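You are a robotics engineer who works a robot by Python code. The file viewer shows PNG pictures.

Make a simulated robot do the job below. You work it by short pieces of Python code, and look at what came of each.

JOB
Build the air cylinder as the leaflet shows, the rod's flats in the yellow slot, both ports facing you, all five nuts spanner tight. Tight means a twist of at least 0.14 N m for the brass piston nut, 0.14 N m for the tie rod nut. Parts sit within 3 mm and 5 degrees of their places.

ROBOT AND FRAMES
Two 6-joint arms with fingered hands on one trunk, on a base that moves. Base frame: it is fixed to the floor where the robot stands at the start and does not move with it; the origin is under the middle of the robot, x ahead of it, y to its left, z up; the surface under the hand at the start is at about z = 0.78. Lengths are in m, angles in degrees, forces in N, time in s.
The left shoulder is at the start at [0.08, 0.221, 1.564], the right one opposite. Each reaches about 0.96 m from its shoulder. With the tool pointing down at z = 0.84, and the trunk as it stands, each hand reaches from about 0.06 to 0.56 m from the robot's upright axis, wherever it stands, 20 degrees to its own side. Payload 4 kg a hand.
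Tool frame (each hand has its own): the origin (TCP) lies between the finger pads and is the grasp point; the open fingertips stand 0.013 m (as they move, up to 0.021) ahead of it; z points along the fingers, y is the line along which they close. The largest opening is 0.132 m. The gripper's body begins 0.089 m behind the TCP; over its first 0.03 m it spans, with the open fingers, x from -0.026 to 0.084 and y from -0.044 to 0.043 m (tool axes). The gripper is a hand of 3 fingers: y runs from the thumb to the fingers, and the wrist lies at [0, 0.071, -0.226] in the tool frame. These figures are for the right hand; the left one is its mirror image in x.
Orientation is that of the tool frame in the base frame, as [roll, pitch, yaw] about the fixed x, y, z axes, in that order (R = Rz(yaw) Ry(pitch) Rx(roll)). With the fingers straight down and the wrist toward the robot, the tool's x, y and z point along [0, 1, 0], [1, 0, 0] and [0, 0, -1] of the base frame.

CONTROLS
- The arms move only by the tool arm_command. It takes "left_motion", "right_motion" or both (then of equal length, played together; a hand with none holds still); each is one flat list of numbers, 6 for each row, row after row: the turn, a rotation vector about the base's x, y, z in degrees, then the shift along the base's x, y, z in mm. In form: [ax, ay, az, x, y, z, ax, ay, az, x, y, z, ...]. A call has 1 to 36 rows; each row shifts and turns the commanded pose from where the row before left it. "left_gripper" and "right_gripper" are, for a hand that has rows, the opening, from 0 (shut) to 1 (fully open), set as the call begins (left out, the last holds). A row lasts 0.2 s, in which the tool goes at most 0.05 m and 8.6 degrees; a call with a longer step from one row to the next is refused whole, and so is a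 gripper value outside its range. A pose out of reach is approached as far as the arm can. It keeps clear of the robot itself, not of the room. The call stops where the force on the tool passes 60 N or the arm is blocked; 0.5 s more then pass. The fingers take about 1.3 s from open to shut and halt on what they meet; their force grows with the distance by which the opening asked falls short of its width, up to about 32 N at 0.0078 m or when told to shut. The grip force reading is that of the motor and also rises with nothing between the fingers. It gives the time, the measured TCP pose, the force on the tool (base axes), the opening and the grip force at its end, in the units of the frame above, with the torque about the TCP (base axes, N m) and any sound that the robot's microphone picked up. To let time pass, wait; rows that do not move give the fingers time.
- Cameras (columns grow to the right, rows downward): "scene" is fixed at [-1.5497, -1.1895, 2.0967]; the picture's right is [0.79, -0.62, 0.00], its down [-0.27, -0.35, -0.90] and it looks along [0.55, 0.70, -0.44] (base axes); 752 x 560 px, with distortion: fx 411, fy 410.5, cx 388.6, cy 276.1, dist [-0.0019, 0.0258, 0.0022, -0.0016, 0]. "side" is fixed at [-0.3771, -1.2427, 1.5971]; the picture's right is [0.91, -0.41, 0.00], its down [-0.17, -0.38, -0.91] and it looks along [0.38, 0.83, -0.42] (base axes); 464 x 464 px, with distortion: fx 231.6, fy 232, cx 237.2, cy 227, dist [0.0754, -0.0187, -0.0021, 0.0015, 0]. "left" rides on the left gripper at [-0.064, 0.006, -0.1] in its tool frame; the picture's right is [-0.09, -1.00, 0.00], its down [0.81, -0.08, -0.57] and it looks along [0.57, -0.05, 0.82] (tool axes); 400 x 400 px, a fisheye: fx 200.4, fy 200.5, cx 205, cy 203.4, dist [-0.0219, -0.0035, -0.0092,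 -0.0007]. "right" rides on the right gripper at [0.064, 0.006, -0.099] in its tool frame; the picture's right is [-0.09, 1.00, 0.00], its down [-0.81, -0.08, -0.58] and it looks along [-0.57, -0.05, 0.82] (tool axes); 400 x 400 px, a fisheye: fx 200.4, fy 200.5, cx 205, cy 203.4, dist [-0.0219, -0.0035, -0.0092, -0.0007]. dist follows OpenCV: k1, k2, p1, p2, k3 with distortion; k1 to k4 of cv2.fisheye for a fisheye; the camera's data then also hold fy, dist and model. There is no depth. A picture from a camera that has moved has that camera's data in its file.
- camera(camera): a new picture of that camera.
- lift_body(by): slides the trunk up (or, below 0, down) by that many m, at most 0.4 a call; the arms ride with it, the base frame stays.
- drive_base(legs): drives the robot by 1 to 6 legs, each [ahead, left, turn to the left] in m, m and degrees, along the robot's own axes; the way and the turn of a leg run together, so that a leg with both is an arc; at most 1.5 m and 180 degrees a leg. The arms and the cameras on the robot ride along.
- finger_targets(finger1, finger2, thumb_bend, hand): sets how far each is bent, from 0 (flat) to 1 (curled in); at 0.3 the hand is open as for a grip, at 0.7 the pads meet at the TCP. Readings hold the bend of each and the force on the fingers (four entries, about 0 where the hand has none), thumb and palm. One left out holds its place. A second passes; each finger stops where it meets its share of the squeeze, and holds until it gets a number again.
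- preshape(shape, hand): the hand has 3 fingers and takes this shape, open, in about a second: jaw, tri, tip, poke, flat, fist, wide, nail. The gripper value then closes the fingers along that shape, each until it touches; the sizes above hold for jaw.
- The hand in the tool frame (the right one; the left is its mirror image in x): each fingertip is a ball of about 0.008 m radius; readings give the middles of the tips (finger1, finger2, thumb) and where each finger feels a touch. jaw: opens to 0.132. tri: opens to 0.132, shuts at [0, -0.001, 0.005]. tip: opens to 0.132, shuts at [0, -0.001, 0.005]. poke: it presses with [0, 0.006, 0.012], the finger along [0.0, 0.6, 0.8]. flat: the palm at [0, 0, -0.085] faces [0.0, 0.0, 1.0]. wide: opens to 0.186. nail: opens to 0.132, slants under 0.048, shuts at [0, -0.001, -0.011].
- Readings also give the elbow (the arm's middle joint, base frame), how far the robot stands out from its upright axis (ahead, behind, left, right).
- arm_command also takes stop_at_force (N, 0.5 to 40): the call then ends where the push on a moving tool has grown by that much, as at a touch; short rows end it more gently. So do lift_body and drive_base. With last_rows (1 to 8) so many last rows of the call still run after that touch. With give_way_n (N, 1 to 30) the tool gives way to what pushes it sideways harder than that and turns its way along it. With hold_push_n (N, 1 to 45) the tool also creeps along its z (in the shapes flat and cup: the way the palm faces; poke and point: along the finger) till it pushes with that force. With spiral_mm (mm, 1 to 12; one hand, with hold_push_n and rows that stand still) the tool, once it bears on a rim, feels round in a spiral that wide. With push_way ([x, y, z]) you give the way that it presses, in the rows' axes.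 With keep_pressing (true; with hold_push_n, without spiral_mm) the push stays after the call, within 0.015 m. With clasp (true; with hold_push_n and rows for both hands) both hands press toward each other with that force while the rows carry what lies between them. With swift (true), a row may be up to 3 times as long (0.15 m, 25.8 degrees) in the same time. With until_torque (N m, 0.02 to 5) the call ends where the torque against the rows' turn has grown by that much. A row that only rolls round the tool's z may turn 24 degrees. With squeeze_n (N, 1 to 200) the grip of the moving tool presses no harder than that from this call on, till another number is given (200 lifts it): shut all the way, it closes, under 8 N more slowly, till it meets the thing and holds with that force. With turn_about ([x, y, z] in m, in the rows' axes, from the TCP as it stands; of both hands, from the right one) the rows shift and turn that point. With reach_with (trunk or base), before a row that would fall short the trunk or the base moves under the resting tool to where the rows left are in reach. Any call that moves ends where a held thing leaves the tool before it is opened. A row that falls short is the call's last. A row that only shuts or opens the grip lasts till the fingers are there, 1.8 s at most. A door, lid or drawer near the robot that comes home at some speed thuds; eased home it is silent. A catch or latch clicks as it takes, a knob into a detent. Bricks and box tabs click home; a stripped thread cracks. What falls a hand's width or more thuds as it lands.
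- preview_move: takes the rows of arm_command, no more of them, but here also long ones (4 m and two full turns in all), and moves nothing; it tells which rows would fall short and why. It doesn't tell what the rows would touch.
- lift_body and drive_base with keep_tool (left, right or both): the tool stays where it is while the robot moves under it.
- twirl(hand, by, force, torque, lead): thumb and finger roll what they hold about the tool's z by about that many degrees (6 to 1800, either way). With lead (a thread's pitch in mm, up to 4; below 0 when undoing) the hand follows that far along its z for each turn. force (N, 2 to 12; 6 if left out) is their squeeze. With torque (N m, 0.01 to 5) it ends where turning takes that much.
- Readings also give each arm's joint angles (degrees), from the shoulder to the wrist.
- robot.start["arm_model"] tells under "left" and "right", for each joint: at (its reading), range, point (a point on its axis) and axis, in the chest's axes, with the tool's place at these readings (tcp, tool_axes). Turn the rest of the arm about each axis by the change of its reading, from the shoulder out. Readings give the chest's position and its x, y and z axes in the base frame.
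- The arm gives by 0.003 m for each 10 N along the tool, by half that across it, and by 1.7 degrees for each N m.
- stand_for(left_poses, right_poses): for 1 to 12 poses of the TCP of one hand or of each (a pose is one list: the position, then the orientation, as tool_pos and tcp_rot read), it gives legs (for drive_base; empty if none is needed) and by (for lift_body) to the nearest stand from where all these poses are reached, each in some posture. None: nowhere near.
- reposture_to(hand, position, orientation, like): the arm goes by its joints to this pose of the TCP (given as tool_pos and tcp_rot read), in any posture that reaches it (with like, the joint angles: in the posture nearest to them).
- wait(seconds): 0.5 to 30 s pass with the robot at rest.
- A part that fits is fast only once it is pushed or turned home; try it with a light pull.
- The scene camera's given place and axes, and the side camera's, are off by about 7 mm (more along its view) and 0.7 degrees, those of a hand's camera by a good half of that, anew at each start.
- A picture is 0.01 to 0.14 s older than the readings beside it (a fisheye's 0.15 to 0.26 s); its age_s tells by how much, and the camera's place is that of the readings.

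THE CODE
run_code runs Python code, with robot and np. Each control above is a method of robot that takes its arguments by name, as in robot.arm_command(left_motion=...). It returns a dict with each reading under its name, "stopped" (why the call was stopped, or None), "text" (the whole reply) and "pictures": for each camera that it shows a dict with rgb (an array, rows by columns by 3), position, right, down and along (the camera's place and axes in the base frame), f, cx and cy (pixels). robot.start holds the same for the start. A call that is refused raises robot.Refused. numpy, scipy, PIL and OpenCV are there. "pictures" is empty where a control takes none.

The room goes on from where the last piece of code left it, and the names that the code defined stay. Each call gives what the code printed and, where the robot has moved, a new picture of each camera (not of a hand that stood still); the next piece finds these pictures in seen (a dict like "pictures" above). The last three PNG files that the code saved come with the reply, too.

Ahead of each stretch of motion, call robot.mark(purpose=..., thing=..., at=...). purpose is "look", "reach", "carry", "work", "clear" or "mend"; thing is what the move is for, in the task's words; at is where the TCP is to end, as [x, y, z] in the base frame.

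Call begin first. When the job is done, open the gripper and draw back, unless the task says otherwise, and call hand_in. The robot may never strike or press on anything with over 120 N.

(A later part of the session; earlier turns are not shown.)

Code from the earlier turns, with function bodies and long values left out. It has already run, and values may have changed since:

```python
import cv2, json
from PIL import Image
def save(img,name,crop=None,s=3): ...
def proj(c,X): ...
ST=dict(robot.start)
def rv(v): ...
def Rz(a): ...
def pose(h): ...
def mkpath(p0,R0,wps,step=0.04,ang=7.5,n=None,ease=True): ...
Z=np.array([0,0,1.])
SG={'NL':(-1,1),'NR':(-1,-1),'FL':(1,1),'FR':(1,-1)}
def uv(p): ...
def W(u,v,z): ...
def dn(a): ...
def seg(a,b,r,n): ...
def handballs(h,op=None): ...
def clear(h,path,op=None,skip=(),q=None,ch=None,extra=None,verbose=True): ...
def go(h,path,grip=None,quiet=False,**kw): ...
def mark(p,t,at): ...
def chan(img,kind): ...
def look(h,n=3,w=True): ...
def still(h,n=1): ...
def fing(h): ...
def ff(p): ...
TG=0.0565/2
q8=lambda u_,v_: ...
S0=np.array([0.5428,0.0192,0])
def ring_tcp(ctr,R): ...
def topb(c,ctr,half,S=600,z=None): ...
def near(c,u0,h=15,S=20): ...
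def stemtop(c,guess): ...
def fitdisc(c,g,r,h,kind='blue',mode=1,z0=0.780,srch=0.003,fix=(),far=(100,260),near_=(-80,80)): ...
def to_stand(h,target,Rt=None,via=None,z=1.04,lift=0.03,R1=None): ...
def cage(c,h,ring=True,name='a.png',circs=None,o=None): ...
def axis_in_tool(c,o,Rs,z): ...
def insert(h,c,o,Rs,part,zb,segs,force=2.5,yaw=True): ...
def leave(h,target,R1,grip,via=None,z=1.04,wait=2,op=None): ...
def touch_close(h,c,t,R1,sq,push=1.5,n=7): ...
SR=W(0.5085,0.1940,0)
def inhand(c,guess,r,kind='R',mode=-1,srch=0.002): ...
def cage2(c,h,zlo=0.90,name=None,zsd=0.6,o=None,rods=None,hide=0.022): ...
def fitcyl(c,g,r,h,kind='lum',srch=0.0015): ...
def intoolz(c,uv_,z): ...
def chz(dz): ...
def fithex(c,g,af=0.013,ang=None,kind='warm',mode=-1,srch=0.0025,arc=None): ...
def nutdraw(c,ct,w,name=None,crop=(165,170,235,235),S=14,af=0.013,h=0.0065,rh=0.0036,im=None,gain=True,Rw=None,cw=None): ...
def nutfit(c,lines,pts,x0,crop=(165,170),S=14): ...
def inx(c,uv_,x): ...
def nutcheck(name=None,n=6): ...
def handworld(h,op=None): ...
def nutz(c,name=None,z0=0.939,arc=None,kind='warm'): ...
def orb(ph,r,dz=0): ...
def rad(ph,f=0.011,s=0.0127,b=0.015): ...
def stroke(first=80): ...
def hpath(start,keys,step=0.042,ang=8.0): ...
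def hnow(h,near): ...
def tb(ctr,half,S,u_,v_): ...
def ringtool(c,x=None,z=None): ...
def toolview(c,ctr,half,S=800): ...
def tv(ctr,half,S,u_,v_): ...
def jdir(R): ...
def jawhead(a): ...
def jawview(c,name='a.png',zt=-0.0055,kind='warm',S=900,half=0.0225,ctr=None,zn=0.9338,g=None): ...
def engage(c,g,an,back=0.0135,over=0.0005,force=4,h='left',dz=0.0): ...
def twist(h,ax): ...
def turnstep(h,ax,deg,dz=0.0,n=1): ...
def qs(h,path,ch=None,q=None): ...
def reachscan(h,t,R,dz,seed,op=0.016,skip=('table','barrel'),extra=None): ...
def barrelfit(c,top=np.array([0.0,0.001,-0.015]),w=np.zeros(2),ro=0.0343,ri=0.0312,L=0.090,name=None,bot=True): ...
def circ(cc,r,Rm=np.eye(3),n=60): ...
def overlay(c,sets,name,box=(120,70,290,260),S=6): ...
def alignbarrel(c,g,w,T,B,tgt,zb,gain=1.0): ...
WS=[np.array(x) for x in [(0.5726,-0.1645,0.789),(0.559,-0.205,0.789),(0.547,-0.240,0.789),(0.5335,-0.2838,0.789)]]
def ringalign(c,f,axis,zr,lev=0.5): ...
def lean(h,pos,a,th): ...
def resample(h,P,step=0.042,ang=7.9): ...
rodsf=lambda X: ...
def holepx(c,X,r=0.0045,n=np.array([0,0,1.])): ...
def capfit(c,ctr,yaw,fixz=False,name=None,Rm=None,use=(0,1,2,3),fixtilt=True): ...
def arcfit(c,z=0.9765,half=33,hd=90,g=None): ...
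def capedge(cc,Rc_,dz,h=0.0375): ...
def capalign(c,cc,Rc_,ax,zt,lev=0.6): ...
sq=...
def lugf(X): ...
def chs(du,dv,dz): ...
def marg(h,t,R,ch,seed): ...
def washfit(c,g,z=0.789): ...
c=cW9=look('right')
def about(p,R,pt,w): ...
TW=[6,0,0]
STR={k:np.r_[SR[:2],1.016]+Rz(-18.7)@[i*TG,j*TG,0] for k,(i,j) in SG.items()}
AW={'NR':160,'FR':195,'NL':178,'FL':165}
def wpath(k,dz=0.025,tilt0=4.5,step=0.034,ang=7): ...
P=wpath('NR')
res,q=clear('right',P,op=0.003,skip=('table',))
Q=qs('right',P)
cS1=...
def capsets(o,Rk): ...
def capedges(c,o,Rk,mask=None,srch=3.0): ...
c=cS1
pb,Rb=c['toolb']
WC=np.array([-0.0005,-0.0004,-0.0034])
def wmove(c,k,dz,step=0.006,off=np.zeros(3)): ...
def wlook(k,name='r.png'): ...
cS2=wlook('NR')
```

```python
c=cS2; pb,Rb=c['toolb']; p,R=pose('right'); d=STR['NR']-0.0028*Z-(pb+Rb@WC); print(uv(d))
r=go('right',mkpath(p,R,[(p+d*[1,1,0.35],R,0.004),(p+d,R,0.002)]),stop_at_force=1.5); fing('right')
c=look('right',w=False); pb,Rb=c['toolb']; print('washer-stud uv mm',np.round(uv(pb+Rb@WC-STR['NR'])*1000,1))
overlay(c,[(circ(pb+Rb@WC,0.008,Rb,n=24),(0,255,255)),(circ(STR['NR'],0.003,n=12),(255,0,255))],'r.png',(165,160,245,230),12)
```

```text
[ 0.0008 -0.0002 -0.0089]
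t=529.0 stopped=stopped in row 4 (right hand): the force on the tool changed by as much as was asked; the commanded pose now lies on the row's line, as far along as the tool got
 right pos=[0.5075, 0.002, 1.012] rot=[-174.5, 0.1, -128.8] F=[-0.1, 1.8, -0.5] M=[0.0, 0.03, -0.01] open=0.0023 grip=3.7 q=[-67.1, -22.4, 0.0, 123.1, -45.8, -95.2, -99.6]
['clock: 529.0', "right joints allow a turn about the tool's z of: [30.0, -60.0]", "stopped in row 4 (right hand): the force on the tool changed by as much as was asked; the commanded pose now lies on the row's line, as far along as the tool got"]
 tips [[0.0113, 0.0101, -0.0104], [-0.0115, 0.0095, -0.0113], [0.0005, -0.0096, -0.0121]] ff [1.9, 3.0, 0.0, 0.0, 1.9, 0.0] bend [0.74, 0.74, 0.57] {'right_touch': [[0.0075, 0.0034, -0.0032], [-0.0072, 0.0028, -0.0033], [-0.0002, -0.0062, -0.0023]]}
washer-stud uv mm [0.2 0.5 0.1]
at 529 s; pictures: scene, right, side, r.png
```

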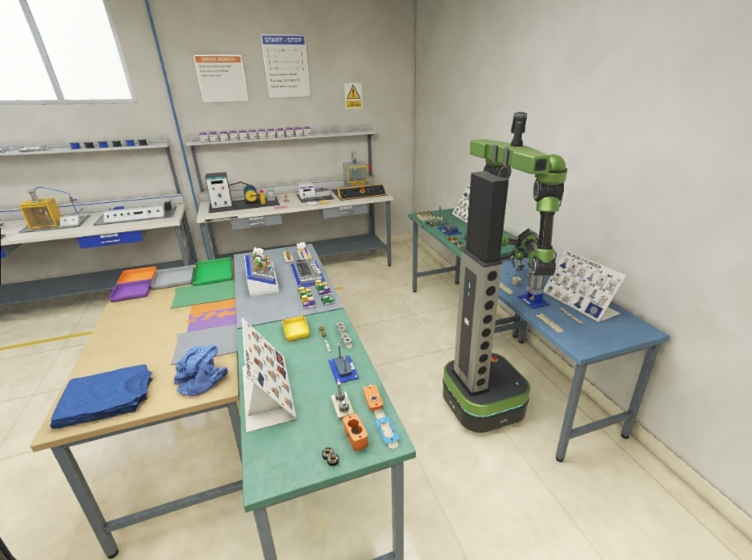

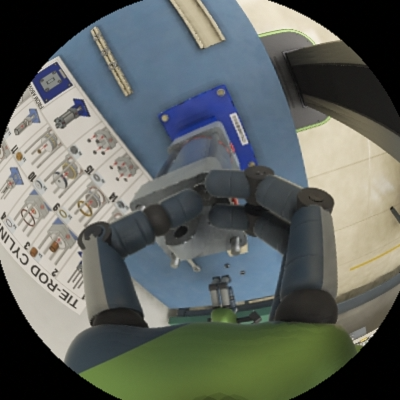

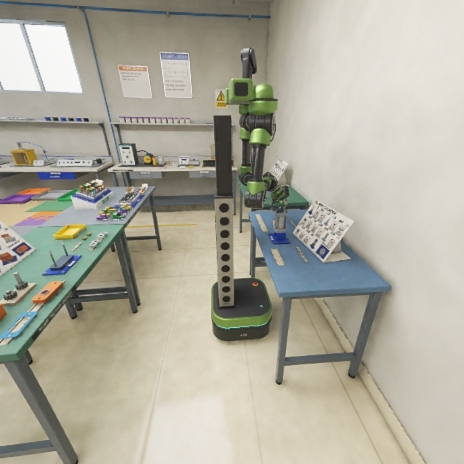

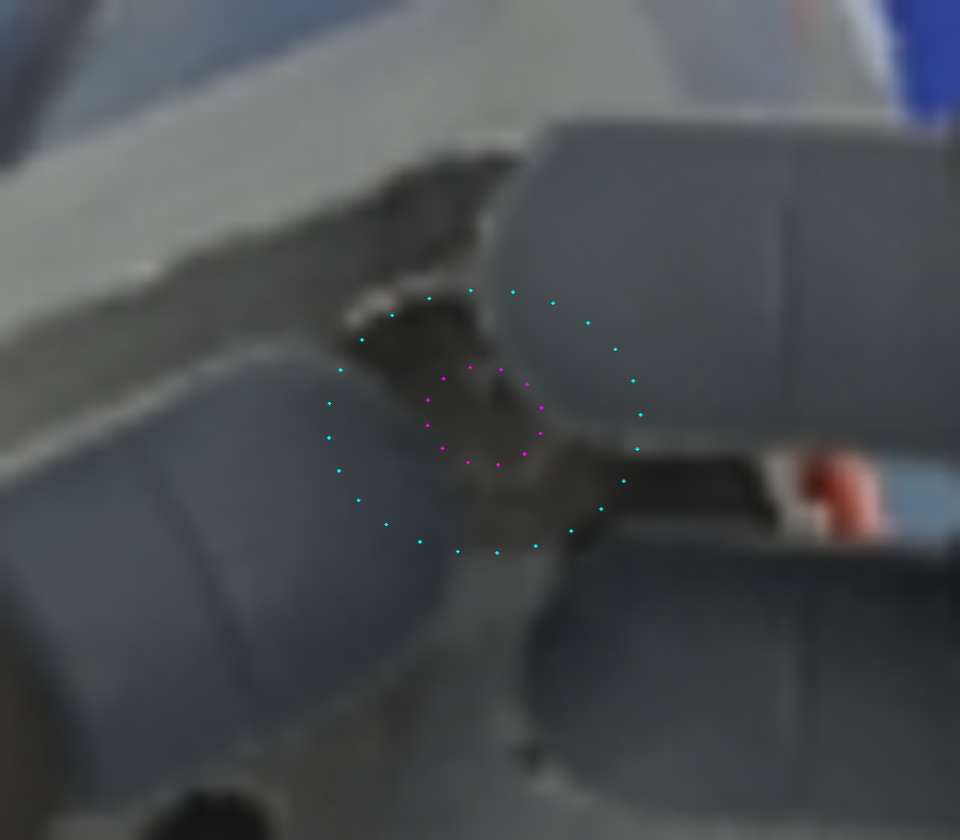

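```python
p,R=pose('right')
r=go('right',mkpath(p,R,[(p+np.array([-0.0002,0.0004,-0.0022]),R,0.0012)])); fing('right')
c=look('right',w=False); pb,Rb=c['toolb']; print('washer-stud uv mm',np.round(uv(pb+Rb@WC-STR['NR'])*1000,1))
overlay(c,[(circ(pb+Rb@WC,0.008,Rb,n=24),(0,255,255)),(circ(STR['NR'],0.003,n=12),(255,0,255))],'r.png',(165,160,245,230),12)
```

```text
t=529.6 stopped=None
 right pos=[0.5064, 0.0022, 1.0118] rot=[-174.3, 0.2, -128.6] F=[0.7, 1.6, 0.1] M=[-0.01, -0.01, 0.01] open=0.0023 grip=3.1 q=[-67.2, -22.4, 0.0, 123.0, -45.9, -95.1, -99.4]
 tips [[0.0113, 0.0101, -0.0104], [-0.0115, 0.0095, -0.0113], [0.0005, -0.0096, -0.0121]] ff [1.5, 2.7, 0.0, 0.1, 2.6, 0.0] bend [0.74, 0.74, 0.57] {'right_touch': [[0.0072, 0.0033, -0.0035], [-0.0066, 0.0029, -0.0035], [0.0008, -0.0082, -0.002]]}
washer-stud uv mm [-0.5  0.1 -0.7]
at 530 s; pictures: scene, side, r.png
```

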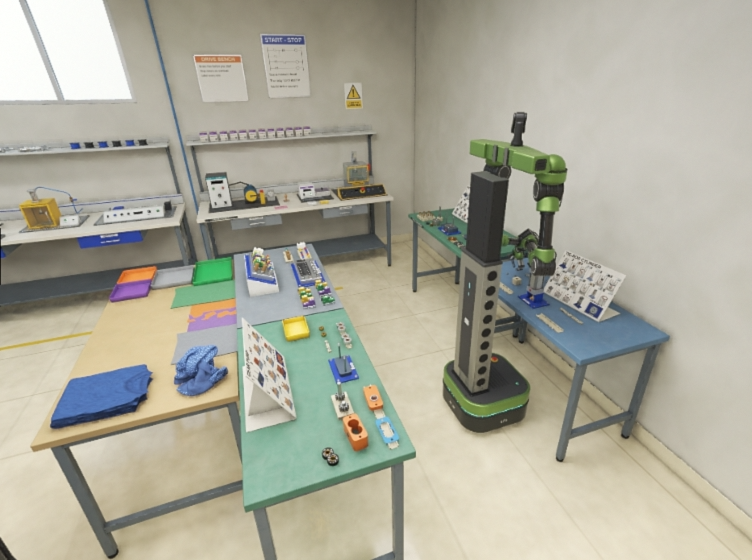

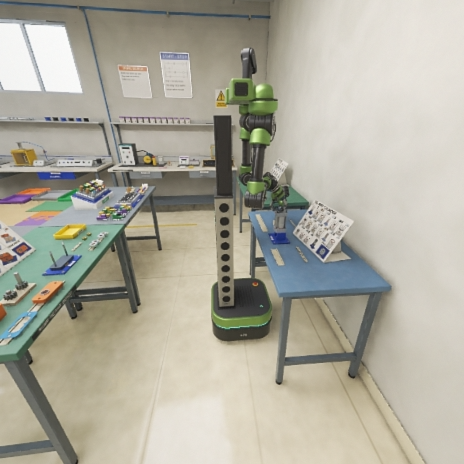

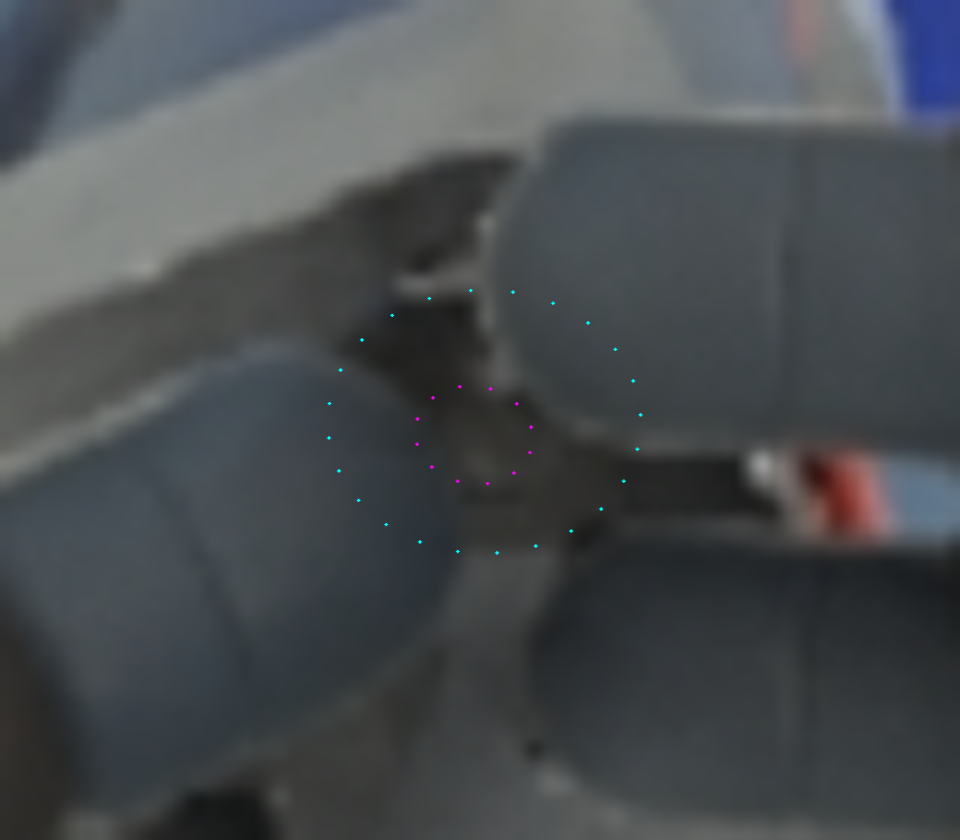

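```python
p,R=pose('right')
r=go('right',mkpath(p,R,[(p+np.array([0.0002,0.0002,-0.002]),R,0.002)])); fing('right')
c=look('right',w=False); pb,Rb=c['toolb']; e=uv(pb+Rb@WC-STR['NR'])*1000; print('washer-stud uv mm',np.round(e,1))
if ST['right_force'][2]<1.6 and e[2]<-1.8:
    mark('clear','first washer',pose('right')[0]+0.03*Z)
    p,R=pose('right')
    r=go('right',still('right',1)+mkpath(p,R,[(p+0.03*Z,R,0.015)]),grip=0.013/0.132,squeeze_n=200)
    c=cS3=look('right'); pb,Rb=c['toolb']
    overlay(c,[(circ(STR['NR']-0.0125*Z,0.008,n=16),(0,255,255))],'r.png',(150,130,260,230),10)
```

```text
t=530.2 stopped=None
 right pos=[0.5084, 0.0029, 1.0079] rot=[-174.3, 0.2, -128.6] F=[-0.2, -0.5, 0.3] M=[-0.02, 0.02, -0.03] open=0.0022 grip=3.4 q=[-67.2, -22.3, 0.0, 122.5, -45.8, -94.9, -99.0]
 tips [[0.0113, 0.0101, -0.0104], [-0.0115, 0.0095, -0.0113], [0.0005, -0.0096, -0.0121]] ff [1.5, 2.2, 0.1, 0.1, 3.4, 0.0] bend [0.74, 0.74, 0.57] {'right_touch': [[0.007, 0.003, -0.0033], [-0.0069, 0.0027, -0.0041], [0.0003, -0.0068, -0.0041]]}
washer-stud uv mm [ 0.4  1.4 -4.6]
t=531.9 stopped=None
 right pos=[0.5061, 0.0026, 1.0378] rot=[-174.3, 0.3, -128.7] F=[-0.9, 0.3, 0.7] M=[-0.01, -0.03, -0.04] open=0.0131 grip=0.1 q=[-67.2, -21.9, 0.0, 127.2, -46.2, -98.4, -102.8]
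at 532 s; pictures: scene, right, side, r.png
```

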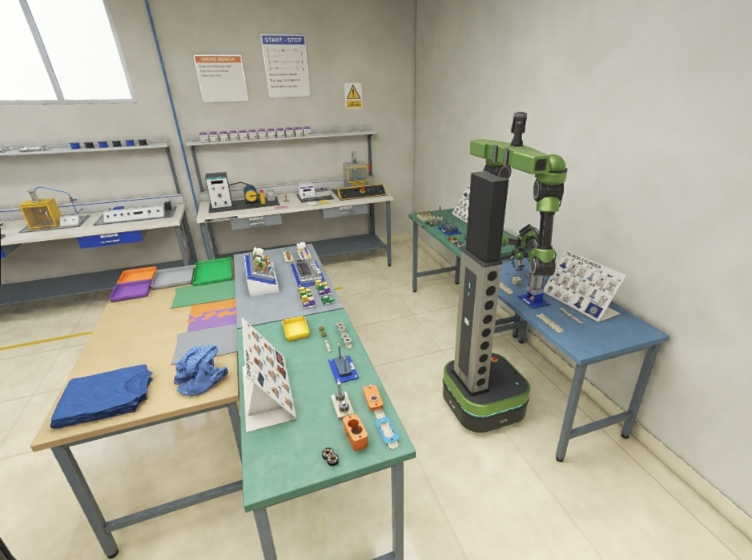

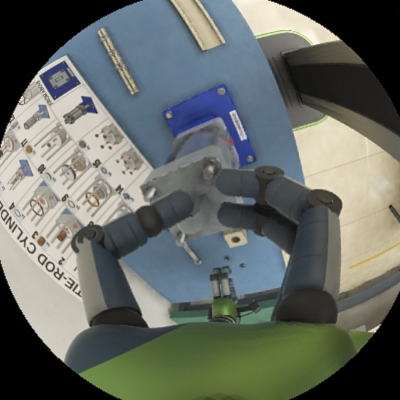

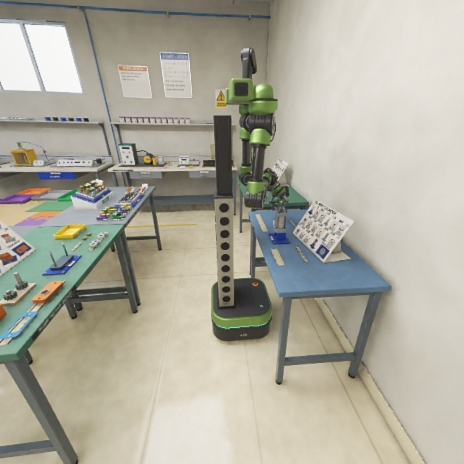

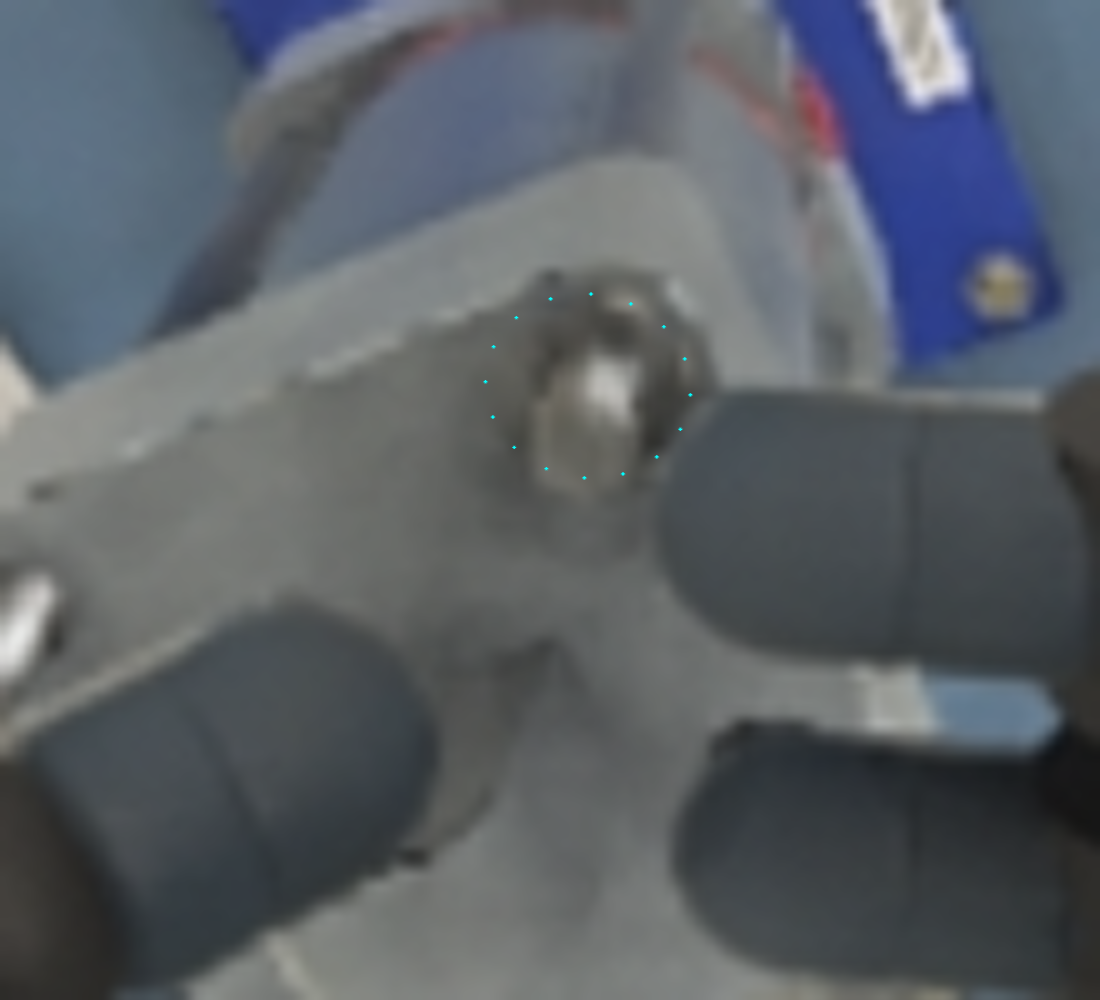

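```python
def studview(c,k,S=500,half=0.016,lo=40,hi=170,z=1.0036,stud=None):
    o=np.r_[(stud or STR)[k][:2],z]; im=topb(c,o,half,S)[0].astype(float); im=np.clip((im-lo)/(hi-lo),0,1)*255; im=im.astype(np.uint8).copy()
    for t in np.linspace(0,2*np.pi,12,endpoint=False): cv2.circle(im,(int(S/2+0.008/half*S/2*np.cos(t)),int(S/2+0.008/half*S/2*np.sin(t))),1,(0,255,255),-1)
    return im
c2=look('right',n=6,w=False)
Image.fromarray(np.hstack([studview(cS1,'NR'),studview(c2,'NR')])).save('a.png')
```

```text
at 532 s; pictures: a.png
```

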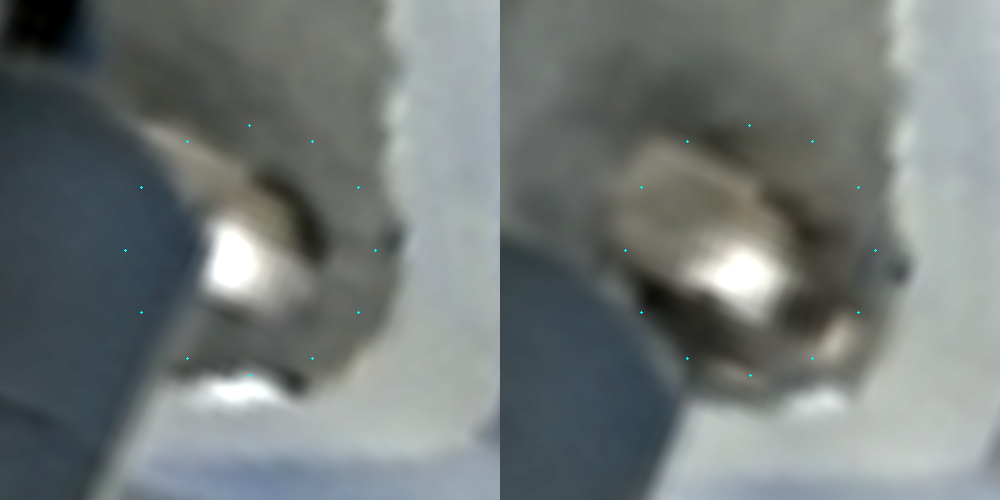

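```python
RW=dn(90)@rv([8,0,0]); WN=np.array([0,0.0003,-0.0034]); TW=[7,0,0]
def wreturn(k,tilt0=6):
    p,R=pose('right'); a0=hnow('right',170); g=WS[k]; t=g+0.008*Z-RW@WN; u0=uv(p); u1=uv(t); keys=[]
    if u0[1]>0.2: keys+=[(W(u0[0]+0.003,0.19,1.052),a0-2,TW)]
    keys+=[(W(u0[0]+0.012,0.115,max(1.035,u0[2]-0.004)),a0+0.1*(90-a0),TW),(W(0.5*(u0[0]+u1[0])+0.012,0.5*u1[1]+0.03,0.97),a0+0.42*(90-a0),TW),(W(u1[0]-0.006,u1[1]+0.002,0.85),a0+0.88*(90-a0),[8,0,0]),(t+0.012*Z,90,[8,0,0])]
    P=hpath((p,a0,[tilt0,0,0]),keys); return P+[(t+0.005*Z,RW),(t,RW)]
def wapproach(k,tilt0=6):
    P=wreturn(k,tilt0); res,q=clear('right',P,op=0.013,skip=('table',)); Q=qs('right',P)
    if Q[:,-1].max()>1 or min(v[0] for v in res.values())<0.002: print('not moved'); return
    mark('reach','washer',WS[k]-RW@WN); r=go('right',P,quiet=True)
    c=look('right'); g,s=washfit(c,WS[k]); pb,Rb=c['toolb']; print(uv(g),round(s,2),'err uv mm',np.round(uv(pb+Rb@WN-g)*1000,1))
    overlay(c,[(circ(g,0.008,n=24),(0,255,0))],'r.png',(150,140,270,240),9); return c,g
c,g=wapproach(1)
```

```text
right 12 rows; ikerr 0.0 jump 13 margin 18 [-20  -2   0  66 -44 -87 -58] {'leaflet': (0.054, 11), 'cage': (0.01, 0), 'barrel': (0.048, 0), 'lug': (0.035, 0), 'cap': (0.018, 0)}
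[ 0.5976 -0.0151  0.789 ] 0.52 err uv mm [2.5 1.5 9.7]
at 536 s; pictures: scene, right, side, r.png
```

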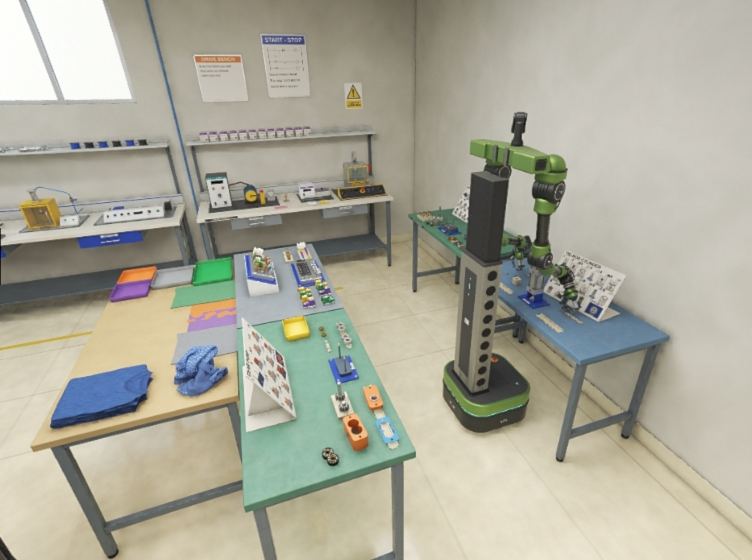

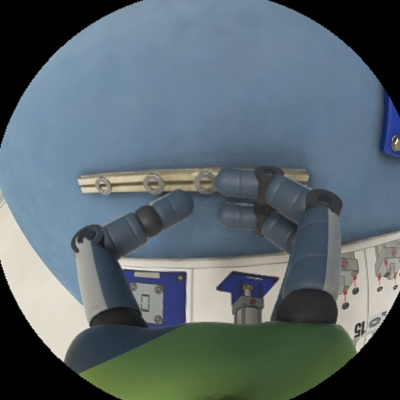

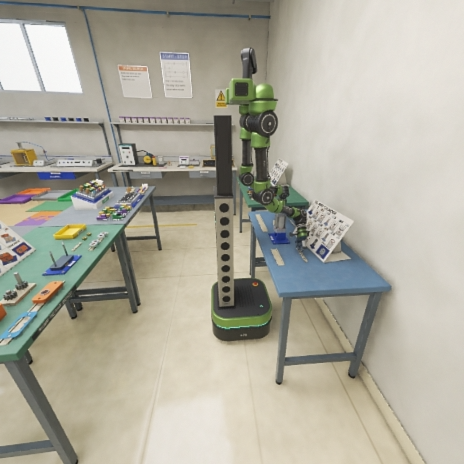

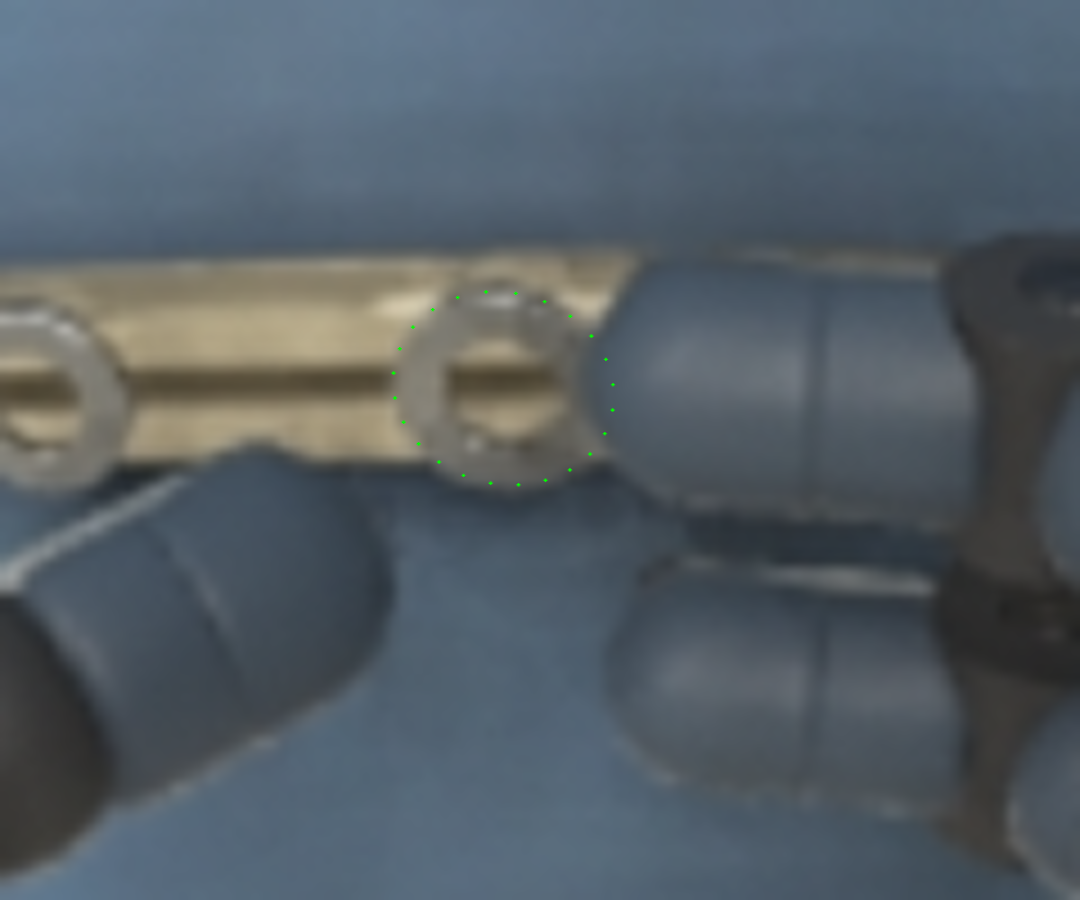

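```python
def wpick(c,g,gain=0.9):
    pb,Rb=c['toolb']; p,R=pose('right'); d=g-(pb+Rb@WN); d[:2]*=gain
    r=go('right',mkpath(p,R,[(p+d*[1,1,0.4],R,0.005),(p+d+0.0022*Z,R,0.002)]),quiet=True)
    r=go('right',still('right',4),hold_push_n=3,push_way=[0,0,-1],quiet=True); fing('right'); print(ST['right_force'])
    c=look('right',w=False); g2,s=washfit(c,g); pb,Rb=c['toolb']; e=uv(pb+Rb@WN-g2)*1000; print(round(s,2),'err uv mm',np.round(e,1))
    if abs(e[0])>1.6 or abs(e[1])>2.5: overlay(c,[(circ(g2,0.008,n=24),(0,255,0))],'r.png',(150,140,270,240),9); return c,g2
    r=go('right',still('right',4),grip=0,squeeze_n=5,hold_push_n=3,push_way=[0,0,-1]); fing('right')
    c=look('right',w=False); pb,Rb=c['toolb']; print('washer plane in tool',Rb.T@(g2-pb))
    overlay(c,[(circ(g2,0.008,n=24),(0,255,0))],'r.png',(150,140,270,240),9); return c,g2
c,g=wpick(c,g)
```

```text
tips [[0.0124, 0.0136, -0.0122], [-0.0117, 0.0134, -0.0107], [0.0004, -0.0155, -0.0119]] ff [4.0, 1.2, 0.0, 0.0, 0.1, 0.0] bend [0.72, 0.72, 0.52] {'right_touch': [[0.0067, 0.0098, -0.0042], [-0.0065, 0.0155, -0.005], None]}
[-2.3, 0.9, 2.0]
0.55 err uv mm [-0.1  0.3 -0.4]
t=538.9 stopped=None
 right pos=[0.5611, -0.2071, 0.7858] rot=[-171.7, -0.3, 161.3] F=[-2.2, 1.6, 0.7] M=[-0.03, 0.0, 0.01] open=0.0002 grip=5.2 q=[-19.9, -1.4, 0.0, 64.2, -44.7, -85.6, -57.3]
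 tips [[0.012, 0.0086, -0.0095], [-0.0126, 0.0073, -0.0116], [-0.0004, -0.0087, -0.0122]] ff [7.1, 3.6, 0.0, 0.1, 6.0, 0.0] bend [0.74, 0.75, 0.58] {'right_touch': [[0.0064, 0.0063, -0.0045], [-0.0067, 0.0021, -0.0028], [0.0005, -0.0068, -0.0023]]}
washer plane in tool [-0.0002  0.0005 -0.0034]
at 539 s; pictures: scene, right, side, r.png
```

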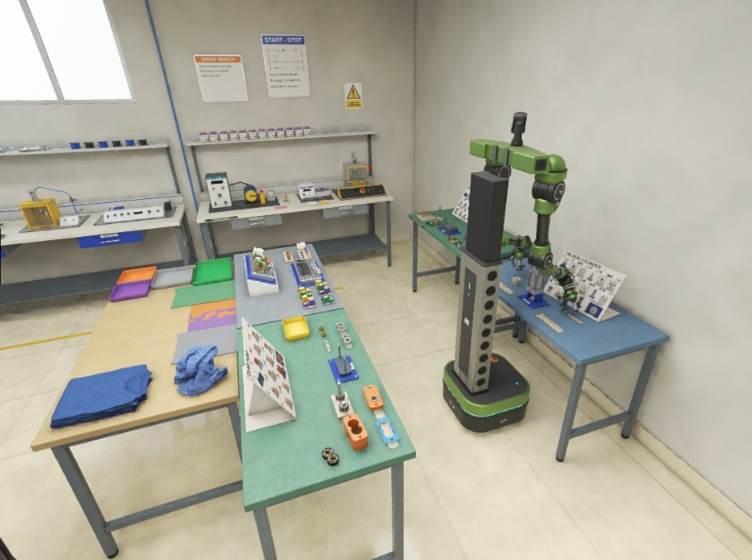

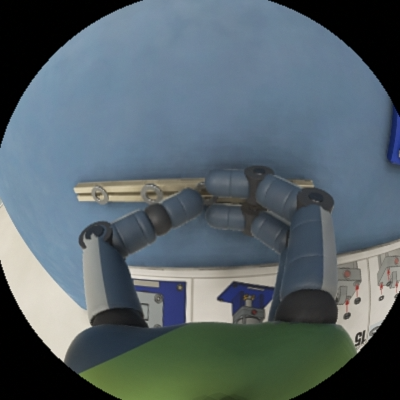

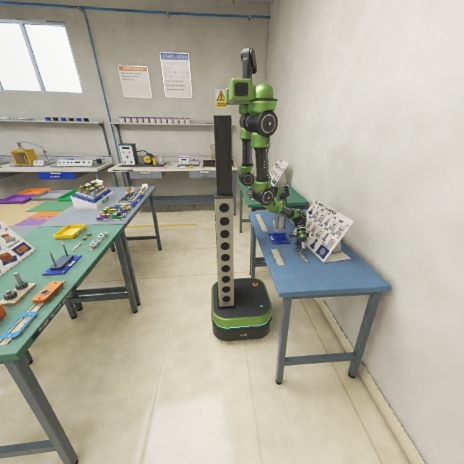

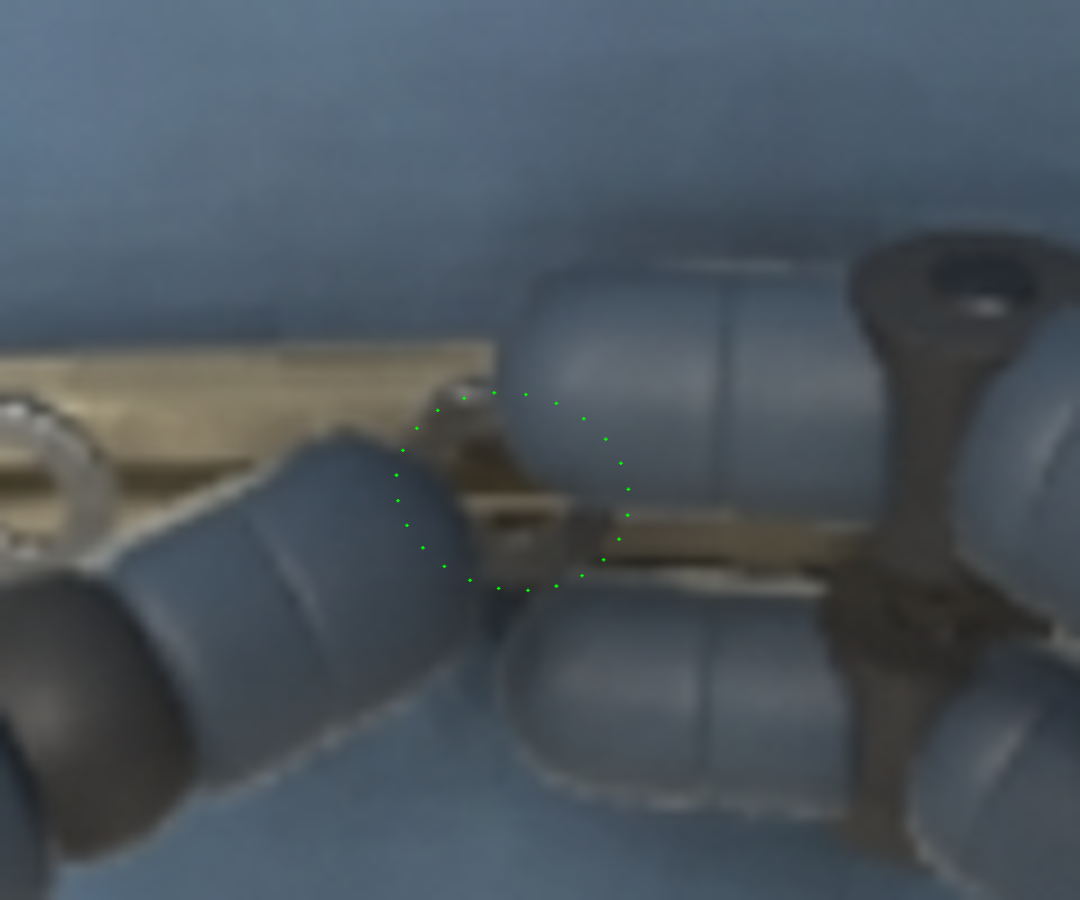

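```python
def wcarry(k):
    p,R=pose('right'); mark('carry','washer',STR[k]-0.006*Z)
    r=go('right',mkpath(p,R,[(p+0.005*Z,R,0.0025),(p+0.014*Z,R,0.009)]),quiet=True); fing('right')
    ff=ST['right_finger forces']; T=ST['right_touch']
    if min(ff[0],ff[1],ff[4])<0.8 or r['stopped']:
        c=look('right',w=False); save(c['rgb'],'r.png',(150,140,270,240),9); print('check grip'); return None
    P=wpath(k,dz=0.022,tilt0=8); res,q=clear('right',P,op=0.003,skip=('table',)); Q=qs('right',P)
    if Q[:,-1].max()>1 or min(v[0] for v in res.values())<0.0: print('not moved'); return None
    p1,R1=P[-1]; P+=[(p1-0.009*Z,R1),(p1-0.015*Z,R1)]
    r=go('right',P,quiet=True); fing('right')
    c=look('right',w=False); pb,Rb=c['toolb']; print('washer-stud uv mm',np.round(uv(pb+Rb@WC-STR[k])*1000,1),'F',ST['right_force'])
    overlay(c,[(circ(pb+Rb@WC,0.008,Rb,n=24),(0,255,255)),(circ(pb+Rb@WC,0.0042,Rb,n=16),(0,255,255))]+capsets(SR,Rz(-18.7)),'r.png',(115,130,295,275),7); return c
for k in ('FR','NL','FL'):
    P=wpath(k,dz=0.022,tilt0=8); p1,R1=P[-1]; P+=[(p1-0.026*Z,R1)]; print(k,end=' '); res,q=clear('right',P[:-1],op=0.003,skip=('table',)); print(clear('right',P[-1:],op=0.013,q=q,verbose=False)[0])
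```

```text
FR right 16 rows; ikerr 0.0 jump 9 margin 17 [ -49  -25    0  128  -27  -64 -143] {'cage': (0.002, 15), 'barrel': (0.041, 15), 'lug': (0.001, 15), 'cap': (0.013, 15)}
{'table': (0.209, 0), 'wall': (0.402, 0), 'green': (0.637, 0), 'leaflet': (0.184, 0), 'cage': (0.003, 0), 'rod': (0.278, 0), 'barrel': (0.015, 0), 'lug': (0.002, 0), 'cap': (-0.013, 0)}
NL right 15 rows; ikerr 0.0 jump 11 margin 14 [ -71  -18    0  123  -44  -89 -113] {'cage': (0.003, 14), 'barrel': (0.042, 14), 'lug': (0.009, 13), 'cap': (0.013, 14)}
{'table': (0.209, 0), 'wall': (0.458, 0), 'green': (0.578, 0), 'leaflet': (0.226, 0), 'cage': (0.003, 0), 'rod': (0.244, 0), 'barrel': (0.017, 0), 'lug': (0.012, 0), 'cap': (-0.01, 0)}
FL right 14 rows; ikerr 0.0 jump 11 margin 19 [ -62  -11    0  117  -45  -92 -111] {'cage': (0.003, 13), 'barrel': (0.041, 13), 'lug': (0.004, 13), 'cap': (0.013, 13)}
{'table': (0.209, 0), 'wall': (0.402, 0), 'green': (0.576, 0), 'leaflet': (0.179, 0), 'cage': (0.002, 0), 'rod': (0.231, 0), 'barrel': (0.015, 0), 'lug': (0.004, 0), 'cap': (-0.013, 0)}
at 539 s; pictures: none, as the robot has not moved
```

```python
_hb=handballs
def handballs(h,op=None):
    op=ST[h+'_opening'] if op is None else op
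    if op>0.04 or not NAILSHAPE[h]: return _hb(h,op)
    m=1 if h=='right' else -1; y=op/2+0.008; B=[]
    for x in (0.012,-0.012): B+=seg([x,y,-0.0113],[x,y+0.026,-0.015],0.0084,6)+seg([x,y+0.026,-0.015],[x,y+0.045,-0.034],0.0102,5)+seg([x,y+0.045,-0.034],[x,0.034,-0.085],0.011,6)
    B+=[np.r_[0,-y+0.002,-0.005,0.003]]+seg([0,-y,-0.012],[0,-y-0.022,-0.024],0.0086,5)+seg([0,-y-0.022,-0.024],[0,-y-0.046,-0.042],0.0102,5)+seg([0,-y-0.046,-0.042],[0,-0.034,-0.085],0.011,6)
    return np.vstack([np.array(B),_hb(h,op)[30:]])
NAILSHAPE={'left':True,'right':True}
c=cW9; pb,Rb=c['toolb']; B=handballs('right',0.0128)[:51]
im=cv2.resize(np.ascontiguousarray(c['rgb'][120:340,40:380]),None,fx=3,fy=3,interpolation=cv2.INTER_CUBIC)
for b in B:
    X=pb+Rb@b[:3]; u_=proj(c,X); cv2.circle(im,(int((u_[0]-40)*3),int((u_[1]-120)*3)),int(b[3]/np.linalg.norm(X-c['position'])*200*3),(0,255,0),1)
Image.fromarray(im).save('a.png')
for k in ('FR','NL','FL'):
    P=wpath(k,dz=0.022,tilt0=8); p1,R1=P[-1]; P+=[(p1-0.026*Z,R1)]; print(k,end=' '); res,q=clear('right',P[:-1],op=0.003,skip=('table',)); print({a:b[0] for a,b in clear('right',P[-1:],op=0.013,q=q,verbose=False)[0].items() if b[0]<0.02})
```

```text
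FR right 16 rows; ikerr 0.0 jump 9 margin 17 [ -49  -25    0  128  -27  -64 -143] {'cage': (0.021, 15), 'barrel': (0.049, 0), 'lug': (0.01, 15), 'cap': (0.022, 0)}
{'cage': -0.003, 'lug': 0.003, 'cap': 0.006}
NL right 15 rows; ikerr 0.0 jump 11 margin 14 [ -71  -18    0  123  -44  -89 -113] {'cage': (0.021, 14), 'barrel': (0.052, 0), 'lug': (0.021, 14), 'cap': (0.025, 0)}
{'cage': 0.002, 'lug': 0.011, 'cap': 0.009}
FL right 14 rows; ikerr 0.0 jump 11 margin 19 [ -62  -11    0  117  -45  -92 -111] {'cage': (0.021, 13), 'barrel': (0.053, 0), 'lug': (0.012, 13), 'cap': (0.025, 0)}
{'cage': -0.003, 'lug': 0.006, 'cap': 0.006}
at 539 s; pictures: a.png
```

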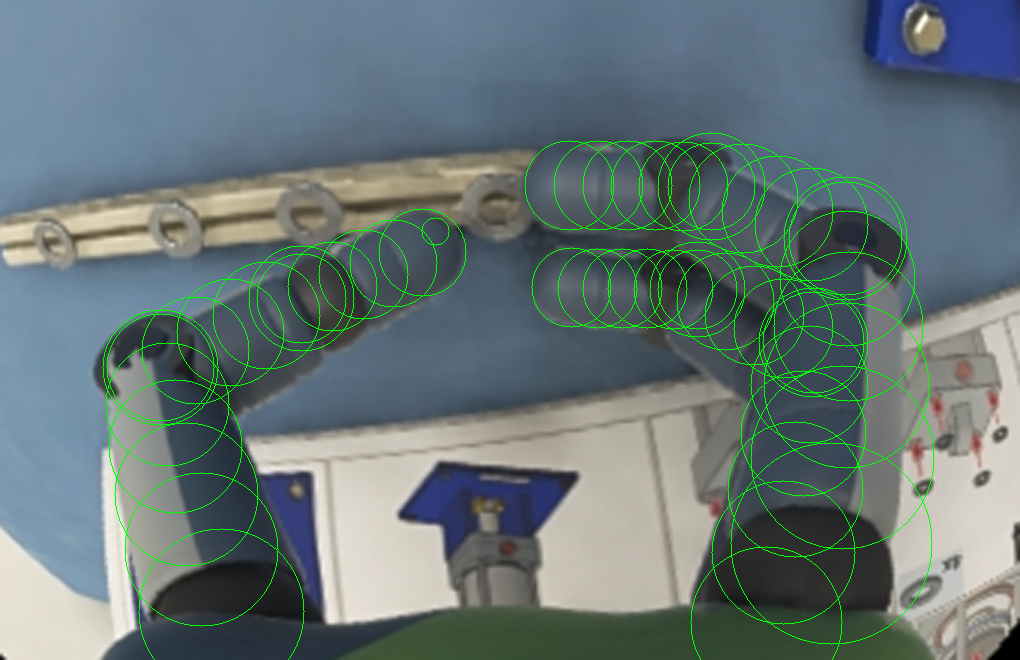

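```python
for k,As in (('FR',(192,198,203,208)),('FL',(140,148,155,165)),('NL',(165,178))):
    for a in As:
        for tl in (0,3,6):
            Rt=dn(a)@rv([tl,0,0]); t=STR[k]-0.004*Z-Rt@WC; m,q=marg('right',t,Rt,None,[-55,-20,0,122,-35,-80,-125])
            r1=clear('right',[(t,Rt)],op=0.013,q=q,verbose=False)[0]; r2=clear('right',[(t,Rt)],op=0.003,q=q,verbose=False)[0]
            B=handballs('right',0.013); B=B[np.hypot(B[:,0],B[:,1])>0.026]; B2=handballs('right',0.003); B2=B2[np.hypot(B2[:,0],B2[:,1])>0.026]
            d=min((rodsf(b[:,:3]@Rt.T+t-(SR-S0))-b[:,3]).min() for b in (B,B2))
            print(k,a,tl,'margin',m,'other studs %.4f'%d,'lug',min(r1['lug'][0],r2['lug'][0]))
```

```text
FR 192 0 margin 24 other studs 0.0017 lug 0.001
FR 192 3 margin 24 other studs -0.0003 lug 0.001
FR 192 6 margin 23 other studs -0.0028 lug 0.001
FR 198 0 margin 20 other studs 0.0015 lug 0.002
FR 198 3 margin 23 other studs -0.0000 lug 0.002
FR 198 6 margin 23 other studs -0.0024 lug 0.002
FR 203 0 margin 14 other studs 0.0025 lug 0.003
FR 203 3 margin 16 other studs 0.0011 lug 0.003
FR 203 6 margin 18 other studs -0.0005 lug 0.004
FR 208 0 margin 7 other studs 0.0044 lug 0.004
FR 208 3 margin 8 other studs 0.0033 lug 0.005
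FR 208 6 margin 10 other studs 0.0024 lug 0.005
FL 140 0 margin 9 other studs 0.0103 lug 0.011
FL 140 3 margin 9 other studs 0.0097 lug 0.011
FL 140 6 margin 8 other studs 0.0093 lug 0.011
FL 148 0 margin 14 other studs 0.0055 lug 0.008
FL 148 3 margin 14 other studs 0.0046 lug 0.009
FL 148 6 margin 14 other studs 0.0039 lug 0.009
FL 155 0 margin 19 other studs 0.0025 lug 0.007
FL 155 3 margin 19 other studs 0.0012 lug 0.007
FL 155 6 margin 19 other studs -0.0002 lug 0.007
FL 165 0 margin 25 other studs 0.0012 lug 0.004
FL 165 3 margin 26 other studs -0.0004 lug 0.004
FL 165 6 margin 26 other studs -0.0029 lug 0.004
NL 165 0 margin 20 other studs 0.0147 lug 0.002
NL 165 3 margin 20 other studs 0.0155 lug 0.003
NL 165 6 margin 19 other studs 0.0157 lug 0.003
NL 178 0 margin 28 other studs 0.0122 lug 0.01
NL 178 3 margin 28 other studs 0.0143 lug 0.01
NL 178 6 margin 28 other studs 0.0157 lug 0.011
at 539 s; pictures: none, as the robot has not moved
```

```python
AW={'NR':160,'FR':205,'NL':178,'FL':146}; TWK={'FR':[1.5,0,0],'NL':[7,0,0],'FL':[6,0,0]}
TW=TWK['FR']; c=cS4=wcarry('FR')
```

```text
tips [[0.012, 0.0086, -0.0095], [-0.0117, 0.0073, -0.0095], [0.0002, -0.0098, -0.0114]] ff [5.7, 2.8, 0.0, 0.0, 3.8, 0.1] bend [0.74, 0.75, 0.58] {'right_touch': [[0.0074, 0.0053, -0.0045], [-0.0072, 0.0022, -0.0022], [0.0013, -0.007, -0.002]]}
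right 17 rows; ikerr 0.0 jump 8 margin 11 [ -43  -23    0  128  -13  -66 -161] {'cage': (0.02, 16), 'barrel': (0.058, 0), 'lug': (0.012, 16), 'cap': (0.03, 0)}
 tips [[0.012, 0.0086, -0.0095], [-0.0117, 0.0076, -0.0103], [0.0002, -0.0098, -0.0114]] ff [4.0, 2.3, 0.1, 0.0, 3.4, 0.1] bend [0.74, 0.75, 0.59] {'right_touch': [[0.0065, 0.0062, -0.0041], [-0.0076, 0.0013, -0.0024], [0.0009, -0.0073, -0.0009]]}
washer-stud uv mm [ 1.4 -0.2  6.3] F [0.6, 0.7, -0.1]
at 544 s; pictures: scene, right, side, r.png
```

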